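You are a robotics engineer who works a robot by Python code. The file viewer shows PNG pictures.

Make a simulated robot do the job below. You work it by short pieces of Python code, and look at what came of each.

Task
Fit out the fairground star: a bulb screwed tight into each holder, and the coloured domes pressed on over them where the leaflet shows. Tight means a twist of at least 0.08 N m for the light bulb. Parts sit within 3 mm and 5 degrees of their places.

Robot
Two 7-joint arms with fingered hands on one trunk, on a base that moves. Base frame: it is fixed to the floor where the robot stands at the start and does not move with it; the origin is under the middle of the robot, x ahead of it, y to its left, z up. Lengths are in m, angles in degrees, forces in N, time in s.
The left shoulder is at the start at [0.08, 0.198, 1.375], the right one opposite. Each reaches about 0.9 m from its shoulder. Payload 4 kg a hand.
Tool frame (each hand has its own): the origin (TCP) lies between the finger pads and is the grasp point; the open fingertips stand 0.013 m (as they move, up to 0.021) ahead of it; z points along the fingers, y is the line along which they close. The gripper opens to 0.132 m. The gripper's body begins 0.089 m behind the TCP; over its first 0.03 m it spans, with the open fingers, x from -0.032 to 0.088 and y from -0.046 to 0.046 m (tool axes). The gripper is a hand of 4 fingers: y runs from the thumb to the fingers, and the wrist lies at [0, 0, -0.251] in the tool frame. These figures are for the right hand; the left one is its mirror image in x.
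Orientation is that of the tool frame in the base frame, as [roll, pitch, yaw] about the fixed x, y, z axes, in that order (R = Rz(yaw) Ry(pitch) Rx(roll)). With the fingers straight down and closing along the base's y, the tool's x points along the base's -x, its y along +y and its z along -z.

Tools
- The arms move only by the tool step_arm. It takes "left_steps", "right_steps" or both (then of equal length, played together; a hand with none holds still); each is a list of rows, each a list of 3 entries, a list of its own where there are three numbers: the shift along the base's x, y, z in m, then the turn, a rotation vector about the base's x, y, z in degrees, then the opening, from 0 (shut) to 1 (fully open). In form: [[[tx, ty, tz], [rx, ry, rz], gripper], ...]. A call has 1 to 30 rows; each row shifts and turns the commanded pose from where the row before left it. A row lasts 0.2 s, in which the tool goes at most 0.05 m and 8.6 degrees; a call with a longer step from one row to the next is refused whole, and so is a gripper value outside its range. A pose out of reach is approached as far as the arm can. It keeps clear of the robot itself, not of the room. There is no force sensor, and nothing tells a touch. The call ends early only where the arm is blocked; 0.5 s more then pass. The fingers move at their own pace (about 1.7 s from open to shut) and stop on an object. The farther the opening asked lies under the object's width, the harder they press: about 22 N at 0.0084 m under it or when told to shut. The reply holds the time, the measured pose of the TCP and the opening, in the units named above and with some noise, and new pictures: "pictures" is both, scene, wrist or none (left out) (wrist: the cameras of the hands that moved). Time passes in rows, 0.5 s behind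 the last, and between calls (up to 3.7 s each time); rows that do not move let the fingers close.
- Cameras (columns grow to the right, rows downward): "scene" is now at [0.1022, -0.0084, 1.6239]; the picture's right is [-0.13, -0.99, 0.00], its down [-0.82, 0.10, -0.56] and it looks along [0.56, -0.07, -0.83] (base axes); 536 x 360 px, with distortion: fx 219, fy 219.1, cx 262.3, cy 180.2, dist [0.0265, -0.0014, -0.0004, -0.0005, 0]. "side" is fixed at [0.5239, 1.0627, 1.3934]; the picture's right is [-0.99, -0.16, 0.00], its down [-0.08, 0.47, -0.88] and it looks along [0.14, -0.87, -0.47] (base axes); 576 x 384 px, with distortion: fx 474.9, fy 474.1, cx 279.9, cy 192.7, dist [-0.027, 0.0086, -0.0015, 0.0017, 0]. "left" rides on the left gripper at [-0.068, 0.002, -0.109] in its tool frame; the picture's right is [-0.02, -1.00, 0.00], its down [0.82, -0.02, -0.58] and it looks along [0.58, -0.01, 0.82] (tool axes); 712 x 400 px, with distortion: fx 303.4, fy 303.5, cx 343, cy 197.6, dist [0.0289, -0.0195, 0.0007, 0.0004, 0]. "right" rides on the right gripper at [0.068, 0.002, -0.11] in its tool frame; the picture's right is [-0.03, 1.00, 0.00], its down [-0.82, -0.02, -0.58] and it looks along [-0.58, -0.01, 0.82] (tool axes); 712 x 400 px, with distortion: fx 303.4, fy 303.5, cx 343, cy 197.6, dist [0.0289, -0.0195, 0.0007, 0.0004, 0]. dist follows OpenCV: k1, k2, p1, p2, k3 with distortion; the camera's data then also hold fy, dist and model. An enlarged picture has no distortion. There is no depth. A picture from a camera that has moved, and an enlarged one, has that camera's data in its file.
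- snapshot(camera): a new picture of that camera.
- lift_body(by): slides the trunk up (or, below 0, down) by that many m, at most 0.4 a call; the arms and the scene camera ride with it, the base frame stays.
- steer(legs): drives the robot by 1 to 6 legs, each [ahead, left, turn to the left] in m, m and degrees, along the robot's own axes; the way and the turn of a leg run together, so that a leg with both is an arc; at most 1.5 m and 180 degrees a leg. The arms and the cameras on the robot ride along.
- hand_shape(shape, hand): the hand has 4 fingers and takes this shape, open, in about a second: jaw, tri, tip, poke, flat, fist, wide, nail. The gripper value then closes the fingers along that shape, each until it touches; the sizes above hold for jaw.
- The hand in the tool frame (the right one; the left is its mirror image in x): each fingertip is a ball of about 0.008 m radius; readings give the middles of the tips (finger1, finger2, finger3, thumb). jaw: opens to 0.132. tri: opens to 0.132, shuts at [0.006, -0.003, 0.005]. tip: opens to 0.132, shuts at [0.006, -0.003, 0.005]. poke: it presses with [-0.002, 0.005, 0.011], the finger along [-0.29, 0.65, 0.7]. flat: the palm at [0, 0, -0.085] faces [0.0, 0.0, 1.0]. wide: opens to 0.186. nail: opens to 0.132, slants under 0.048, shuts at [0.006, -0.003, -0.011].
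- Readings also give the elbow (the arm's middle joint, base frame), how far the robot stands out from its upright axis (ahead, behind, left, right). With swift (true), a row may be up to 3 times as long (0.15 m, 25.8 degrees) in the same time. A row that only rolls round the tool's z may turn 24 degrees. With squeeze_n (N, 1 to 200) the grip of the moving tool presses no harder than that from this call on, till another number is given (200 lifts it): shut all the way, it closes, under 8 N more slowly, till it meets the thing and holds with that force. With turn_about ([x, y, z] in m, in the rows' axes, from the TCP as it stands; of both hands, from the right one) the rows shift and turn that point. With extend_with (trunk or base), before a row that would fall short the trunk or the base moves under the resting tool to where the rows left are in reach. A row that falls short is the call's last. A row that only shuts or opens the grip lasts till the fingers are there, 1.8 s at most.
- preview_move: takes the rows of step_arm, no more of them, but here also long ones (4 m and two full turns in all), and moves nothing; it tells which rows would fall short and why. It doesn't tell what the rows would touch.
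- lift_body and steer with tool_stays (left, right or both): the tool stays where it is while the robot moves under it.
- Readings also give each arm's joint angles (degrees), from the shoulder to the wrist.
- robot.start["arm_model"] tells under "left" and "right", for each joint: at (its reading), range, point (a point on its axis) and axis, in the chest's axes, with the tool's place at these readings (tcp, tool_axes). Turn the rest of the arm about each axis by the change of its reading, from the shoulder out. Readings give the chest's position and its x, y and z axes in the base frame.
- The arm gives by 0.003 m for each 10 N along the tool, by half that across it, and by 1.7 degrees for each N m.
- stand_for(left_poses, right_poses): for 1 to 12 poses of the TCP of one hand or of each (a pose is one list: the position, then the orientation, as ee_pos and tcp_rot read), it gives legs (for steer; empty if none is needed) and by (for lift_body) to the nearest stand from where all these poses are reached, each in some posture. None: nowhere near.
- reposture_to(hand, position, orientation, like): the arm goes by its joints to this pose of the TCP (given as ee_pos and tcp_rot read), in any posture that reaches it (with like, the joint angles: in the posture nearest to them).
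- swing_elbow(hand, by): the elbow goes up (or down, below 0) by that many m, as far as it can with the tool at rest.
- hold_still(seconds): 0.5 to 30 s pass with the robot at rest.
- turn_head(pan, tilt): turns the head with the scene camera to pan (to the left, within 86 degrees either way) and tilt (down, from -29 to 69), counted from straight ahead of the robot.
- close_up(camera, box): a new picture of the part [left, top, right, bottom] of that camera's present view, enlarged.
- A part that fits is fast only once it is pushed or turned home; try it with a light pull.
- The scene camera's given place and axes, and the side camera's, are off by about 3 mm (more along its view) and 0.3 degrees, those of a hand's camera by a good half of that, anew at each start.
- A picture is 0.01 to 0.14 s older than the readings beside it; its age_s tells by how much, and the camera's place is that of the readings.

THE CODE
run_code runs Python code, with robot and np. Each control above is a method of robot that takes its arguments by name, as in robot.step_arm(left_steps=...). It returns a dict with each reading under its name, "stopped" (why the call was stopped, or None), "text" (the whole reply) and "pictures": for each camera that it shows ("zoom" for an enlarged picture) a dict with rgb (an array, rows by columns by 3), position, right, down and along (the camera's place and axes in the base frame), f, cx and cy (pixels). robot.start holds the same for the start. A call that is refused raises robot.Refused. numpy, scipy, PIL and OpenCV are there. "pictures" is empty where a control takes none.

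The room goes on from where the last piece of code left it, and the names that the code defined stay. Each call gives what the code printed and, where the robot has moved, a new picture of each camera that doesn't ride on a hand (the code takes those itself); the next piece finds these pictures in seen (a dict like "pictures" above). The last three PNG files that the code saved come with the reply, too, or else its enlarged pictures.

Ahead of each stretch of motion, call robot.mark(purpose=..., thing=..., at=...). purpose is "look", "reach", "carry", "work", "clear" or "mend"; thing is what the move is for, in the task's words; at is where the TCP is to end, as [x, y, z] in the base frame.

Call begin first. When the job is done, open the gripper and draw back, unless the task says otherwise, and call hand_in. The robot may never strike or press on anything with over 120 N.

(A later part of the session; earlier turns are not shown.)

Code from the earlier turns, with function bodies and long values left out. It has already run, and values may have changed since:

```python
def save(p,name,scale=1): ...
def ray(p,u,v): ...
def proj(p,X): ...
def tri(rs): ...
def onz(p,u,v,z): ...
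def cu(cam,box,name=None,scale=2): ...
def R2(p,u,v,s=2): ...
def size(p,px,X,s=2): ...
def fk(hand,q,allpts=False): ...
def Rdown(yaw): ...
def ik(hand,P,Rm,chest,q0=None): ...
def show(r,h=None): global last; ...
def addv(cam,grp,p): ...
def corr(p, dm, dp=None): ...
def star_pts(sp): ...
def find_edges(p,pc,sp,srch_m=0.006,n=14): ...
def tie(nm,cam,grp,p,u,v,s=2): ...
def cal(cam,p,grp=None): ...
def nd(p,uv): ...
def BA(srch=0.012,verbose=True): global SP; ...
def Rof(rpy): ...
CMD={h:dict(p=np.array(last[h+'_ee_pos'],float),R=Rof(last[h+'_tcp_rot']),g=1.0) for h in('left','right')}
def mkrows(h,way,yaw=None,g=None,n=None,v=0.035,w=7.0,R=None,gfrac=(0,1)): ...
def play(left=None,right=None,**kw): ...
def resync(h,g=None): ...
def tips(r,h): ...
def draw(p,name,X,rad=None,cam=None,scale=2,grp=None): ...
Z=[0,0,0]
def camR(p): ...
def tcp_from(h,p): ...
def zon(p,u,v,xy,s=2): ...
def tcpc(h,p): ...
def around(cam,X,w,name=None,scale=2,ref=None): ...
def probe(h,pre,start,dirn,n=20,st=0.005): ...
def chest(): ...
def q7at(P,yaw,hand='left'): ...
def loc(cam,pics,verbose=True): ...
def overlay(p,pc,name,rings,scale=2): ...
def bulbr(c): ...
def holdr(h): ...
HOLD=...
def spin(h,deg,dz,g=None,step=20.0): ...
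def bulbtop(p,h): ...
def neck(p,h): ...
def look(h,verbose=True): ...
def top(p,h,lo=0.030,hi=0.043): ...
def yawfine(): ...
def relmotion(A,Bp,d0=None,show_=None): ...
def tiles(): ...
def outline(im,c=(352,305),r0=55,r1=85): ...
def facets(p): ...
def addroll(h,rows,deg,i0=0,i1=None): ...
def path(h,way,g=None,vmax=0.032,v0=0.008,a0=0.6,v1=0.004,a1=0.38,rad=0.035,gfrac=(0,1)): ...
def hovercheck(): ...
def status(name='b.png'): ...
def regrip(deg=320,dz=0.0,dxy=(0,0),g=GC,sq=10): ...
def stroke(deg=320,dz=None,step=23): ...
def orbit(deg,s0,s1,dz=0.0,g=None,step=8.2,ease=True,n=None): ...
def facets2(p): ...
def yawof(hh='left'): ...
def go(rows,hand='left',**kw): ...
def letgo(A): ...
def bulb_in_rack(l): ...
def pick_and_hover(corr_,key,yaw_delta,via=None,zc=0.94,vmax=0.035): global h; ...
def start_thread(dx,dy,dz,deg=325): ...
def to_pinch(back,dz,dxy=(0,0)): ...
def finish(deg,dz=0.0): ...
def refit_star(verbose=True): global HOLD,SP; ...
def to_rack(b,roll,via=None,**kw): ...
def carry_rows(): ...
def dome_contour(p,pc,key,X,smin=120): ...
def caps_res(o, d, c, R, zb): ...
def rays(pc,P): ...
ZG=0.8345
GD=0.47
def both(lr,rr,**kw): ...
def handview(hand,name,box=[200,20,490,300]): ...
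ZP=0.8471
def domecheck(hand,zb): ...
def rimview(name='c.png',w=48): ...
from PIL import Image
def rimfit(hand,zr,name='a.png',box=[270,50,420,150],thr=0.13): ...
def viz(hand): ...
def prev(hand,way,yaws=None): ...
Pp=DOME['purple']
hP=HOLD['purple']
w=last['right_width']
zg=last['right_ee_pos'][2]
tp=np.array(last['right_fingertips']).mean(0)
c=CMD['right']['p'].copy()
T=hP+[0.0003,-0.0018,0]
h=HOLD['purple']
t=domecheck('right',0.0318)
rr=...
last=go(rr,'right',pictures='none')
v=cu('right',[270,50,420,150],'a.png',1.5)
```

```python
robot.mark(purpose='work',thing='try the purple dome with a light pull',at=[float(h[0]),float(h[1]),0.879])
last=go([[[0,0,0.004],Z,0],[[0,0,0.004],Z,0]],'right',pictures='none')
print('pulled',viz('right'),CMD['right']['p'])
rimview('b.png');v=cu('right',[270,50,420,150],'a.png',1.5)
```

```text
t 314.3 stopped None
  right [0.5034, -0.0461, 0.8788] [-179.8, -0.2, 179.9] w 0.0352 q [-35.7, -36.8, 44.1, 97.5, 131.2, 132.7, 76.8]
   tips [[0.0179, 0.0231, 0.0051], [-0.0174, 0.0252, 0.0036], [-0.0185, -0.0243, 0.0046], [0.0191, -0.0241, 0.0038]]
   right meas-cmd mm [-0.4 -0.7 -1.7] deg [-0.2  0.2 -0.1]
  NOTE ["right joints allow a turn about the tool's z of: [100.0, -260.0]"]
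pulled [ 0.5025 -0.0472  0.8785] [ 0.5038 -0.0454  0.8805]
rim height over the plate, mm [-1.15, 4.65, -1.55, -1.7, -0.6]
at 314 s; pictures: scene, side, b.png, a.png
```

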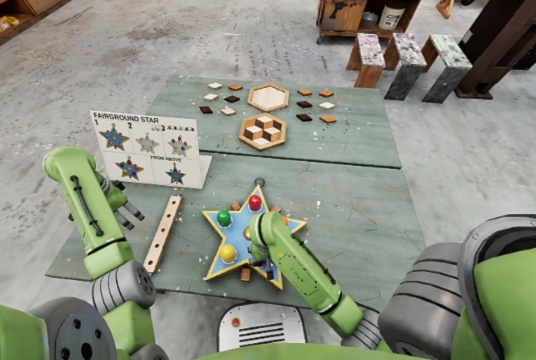

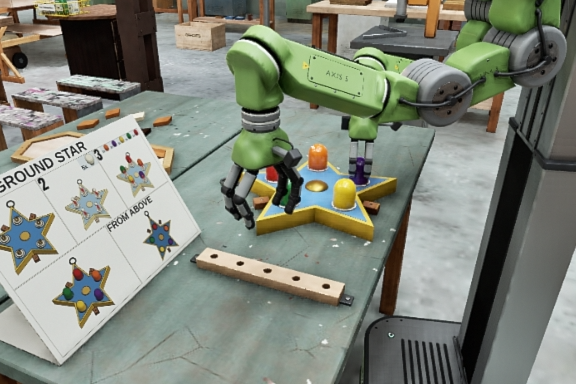

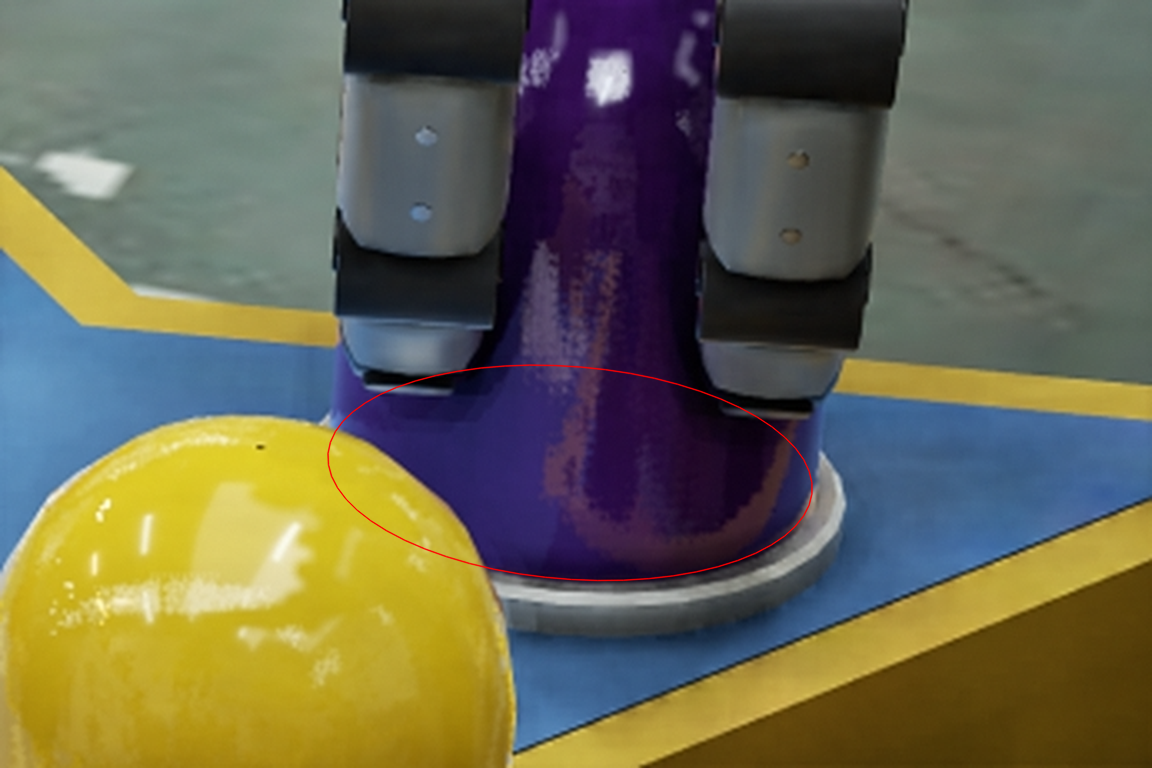

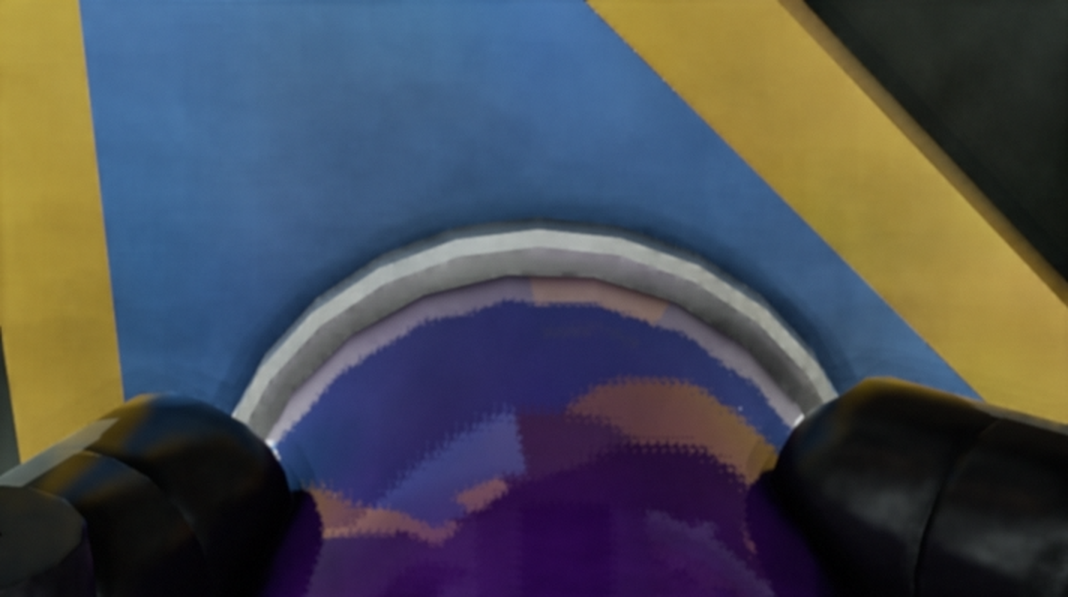

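```python
c=CMD['right']['p'].copy()
CMD['right']['g']=GD
rr=[[Z,Z,GD]]*3+path('right',[[c[0],c[1],0.965],[0.625,-0.15,0.975],[0.68,-0.35,0.99]],vmax=0.036,rad=0.032,g=0.8,gfrac=(0.4,1))
CMD['right']['g']=0.0
robot.mark(purpose='clear',thing='purple dome',at=[0.68,-0.35,0.99])
last=go(rr,'right',pictures='none')
C=np.mean([HOLD[k] for k in HOLD],0)
sc=around('scene',C,190);rings=[]
for k,x in HOLD.items(): rings.append([x[0],x[1],ZP+0.0374])
draw(sc,'a.png',rings,[0.0255]*5,'scene',2)
cu('scene',[85,105,215,192],'b.png',2)
ds=around('side',C,200,'c.png',2)
```

```text
t 320.3 stopped None
  right [0.681, -0.3508, 0.9897] [-179.9, -0.1, 179.9] w 0.1017 q [21.3, -14.0, 71.3, 53.9, 122.4, 144.7, 11.2]
   tips [[0.0178, 0.0598, 0.0052], [-0.0182, 0.0603, 0.0053], [-0.0182, -0.0594, 0.0051], [0.0185, -0.06, 0.0057]]
   right meas-cmd mm [ 1.  -0.8 -0.3] deg [-0.1  0.1 -0.1]
  NOTE ["right joints allow a turn about the tool's z of: [170.0, -190.0]"]
at 320 s; pictures: scene, side, a.png, b.png, c.png
```

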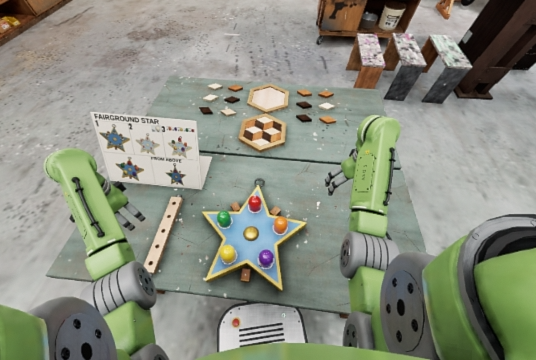

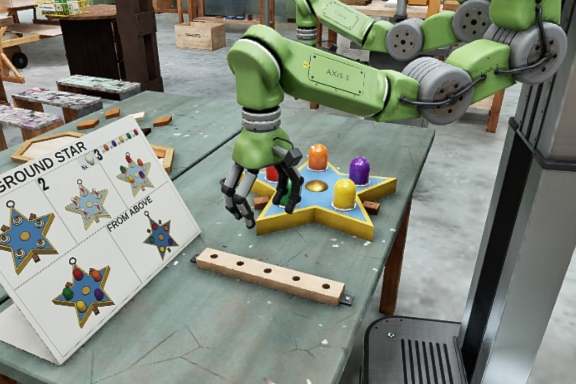

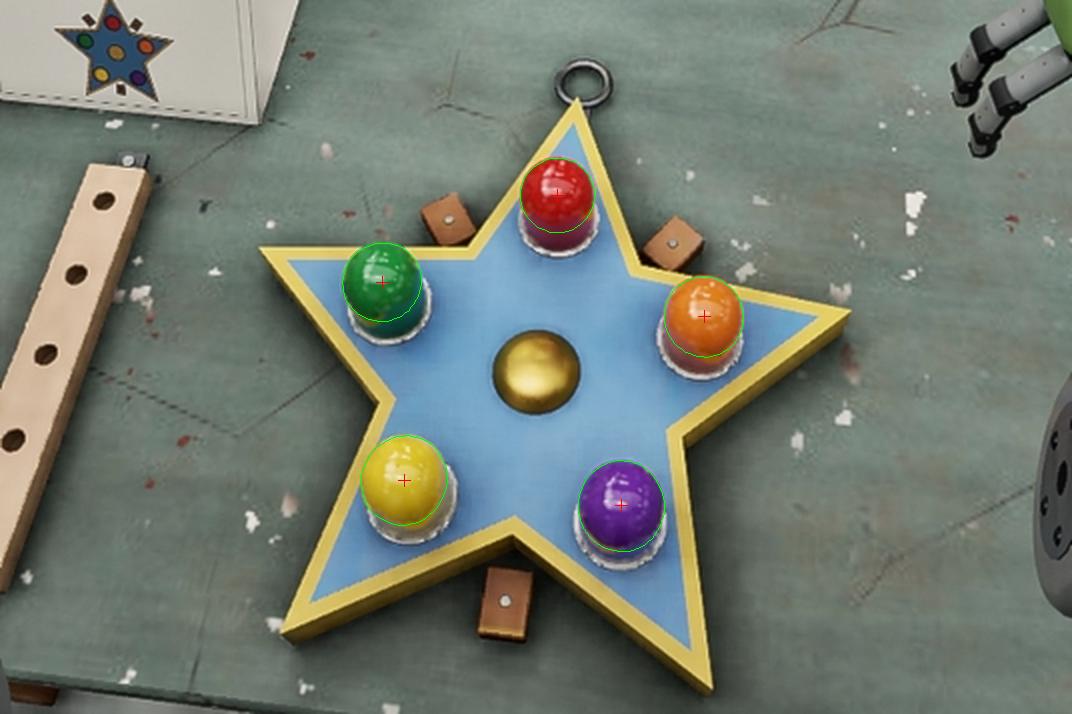

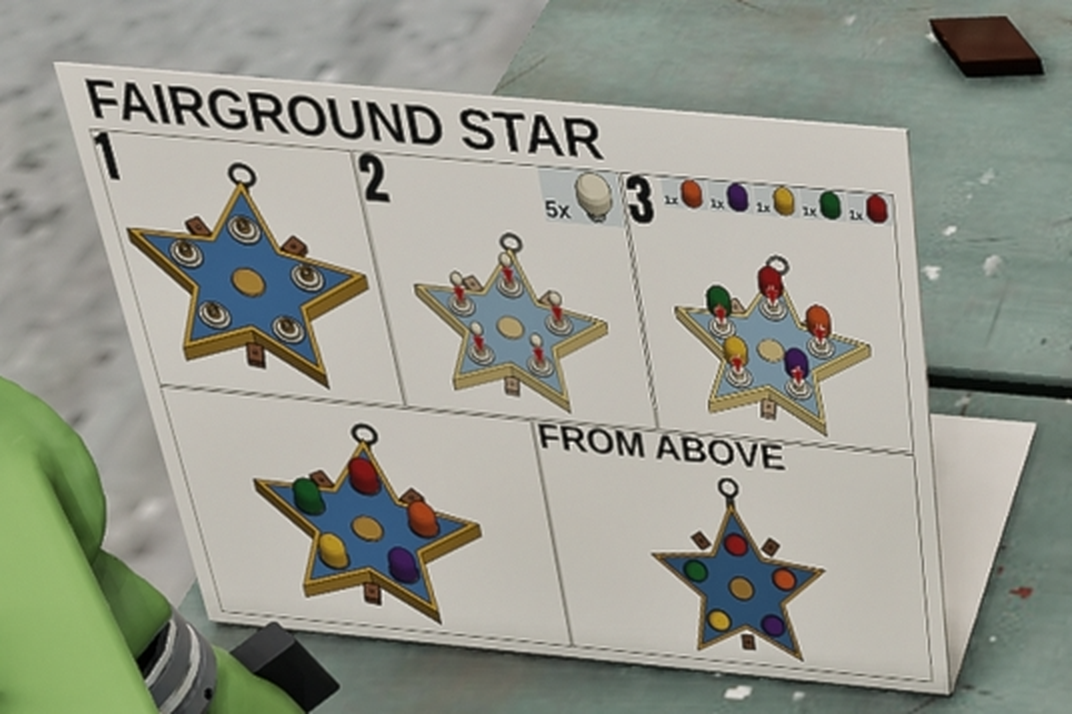

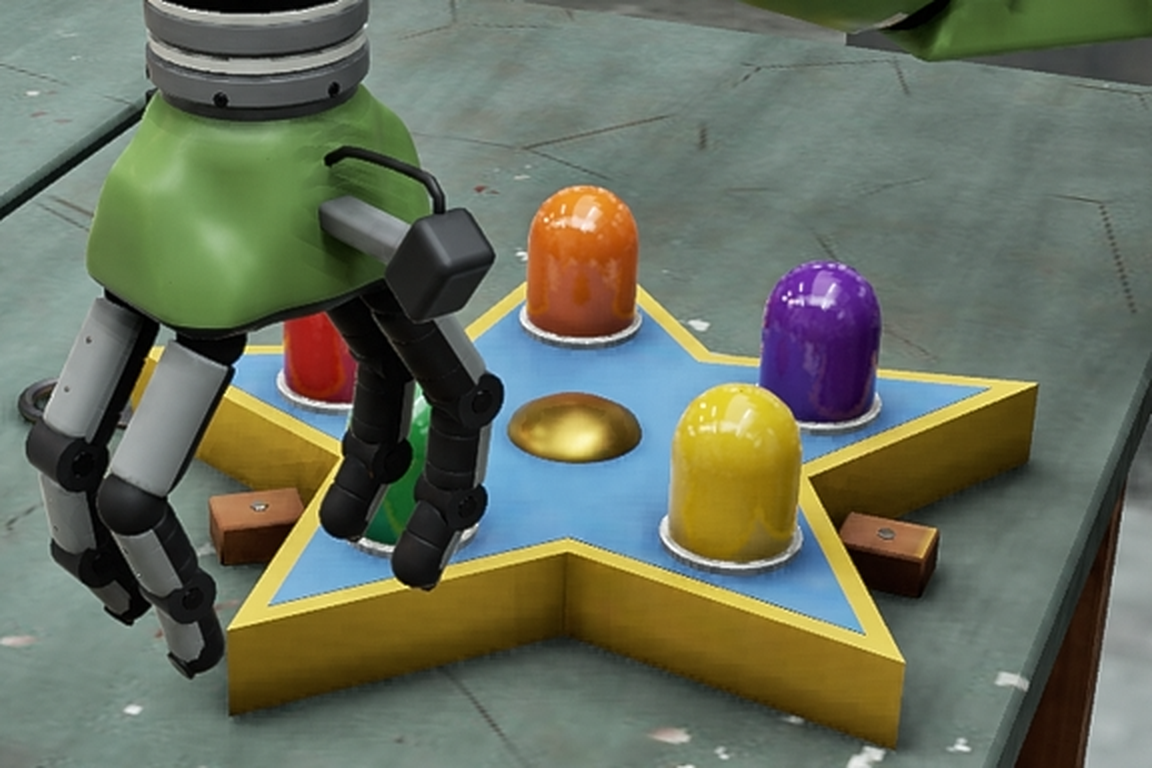

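```python
a=np.asarray(robot.start['pictures']['side']['rgb']).astype(np.uint8);b=np.asarray(robot.snapshot(camera='side')['pictures']['side']['rgb']).astype(np.uint8)
d=np.clip(np.abs(a.astype(int)-b.astype(int))*3,0,255).astype(np.uint8)
Image.fromarray(np.vstack([np.hstack([a,b]),np.hstack([d,((a.astype(int)+b)//2).astype(np.uint8)])])).save('a.png')
```

```text
at 320 s; pictures: a.png
```

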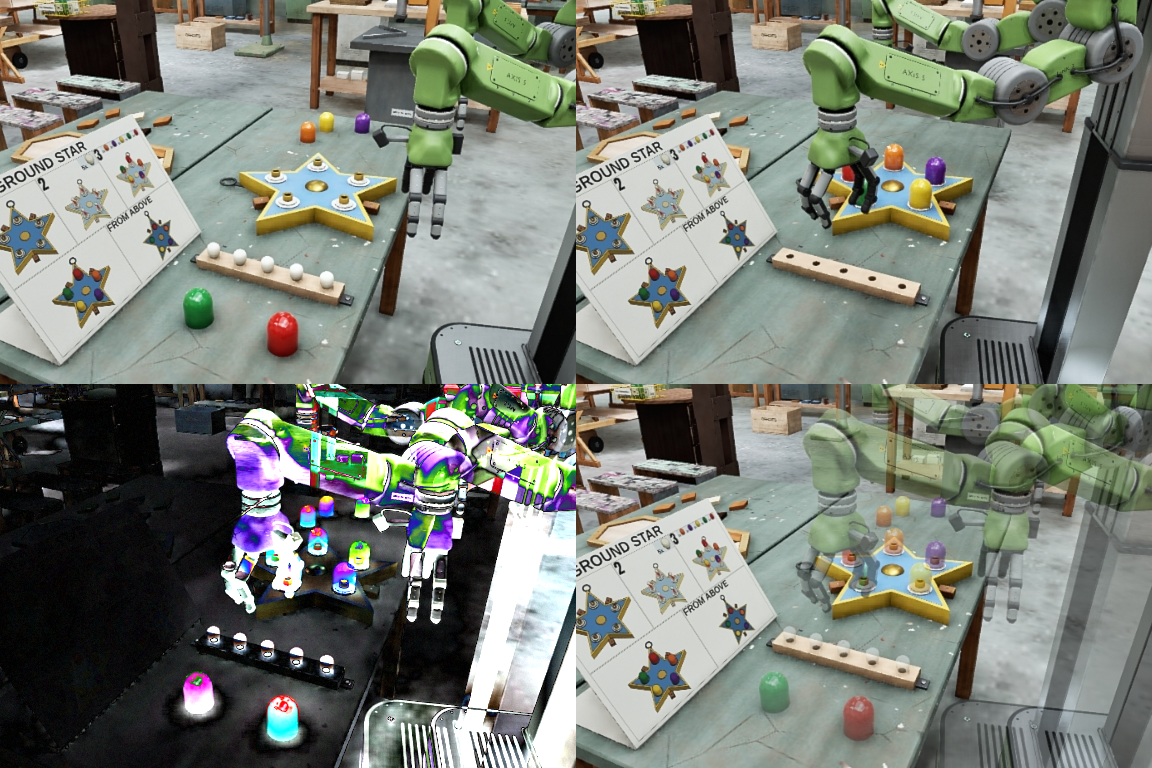

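Request:
hand_in()

```text
Handed in.
```

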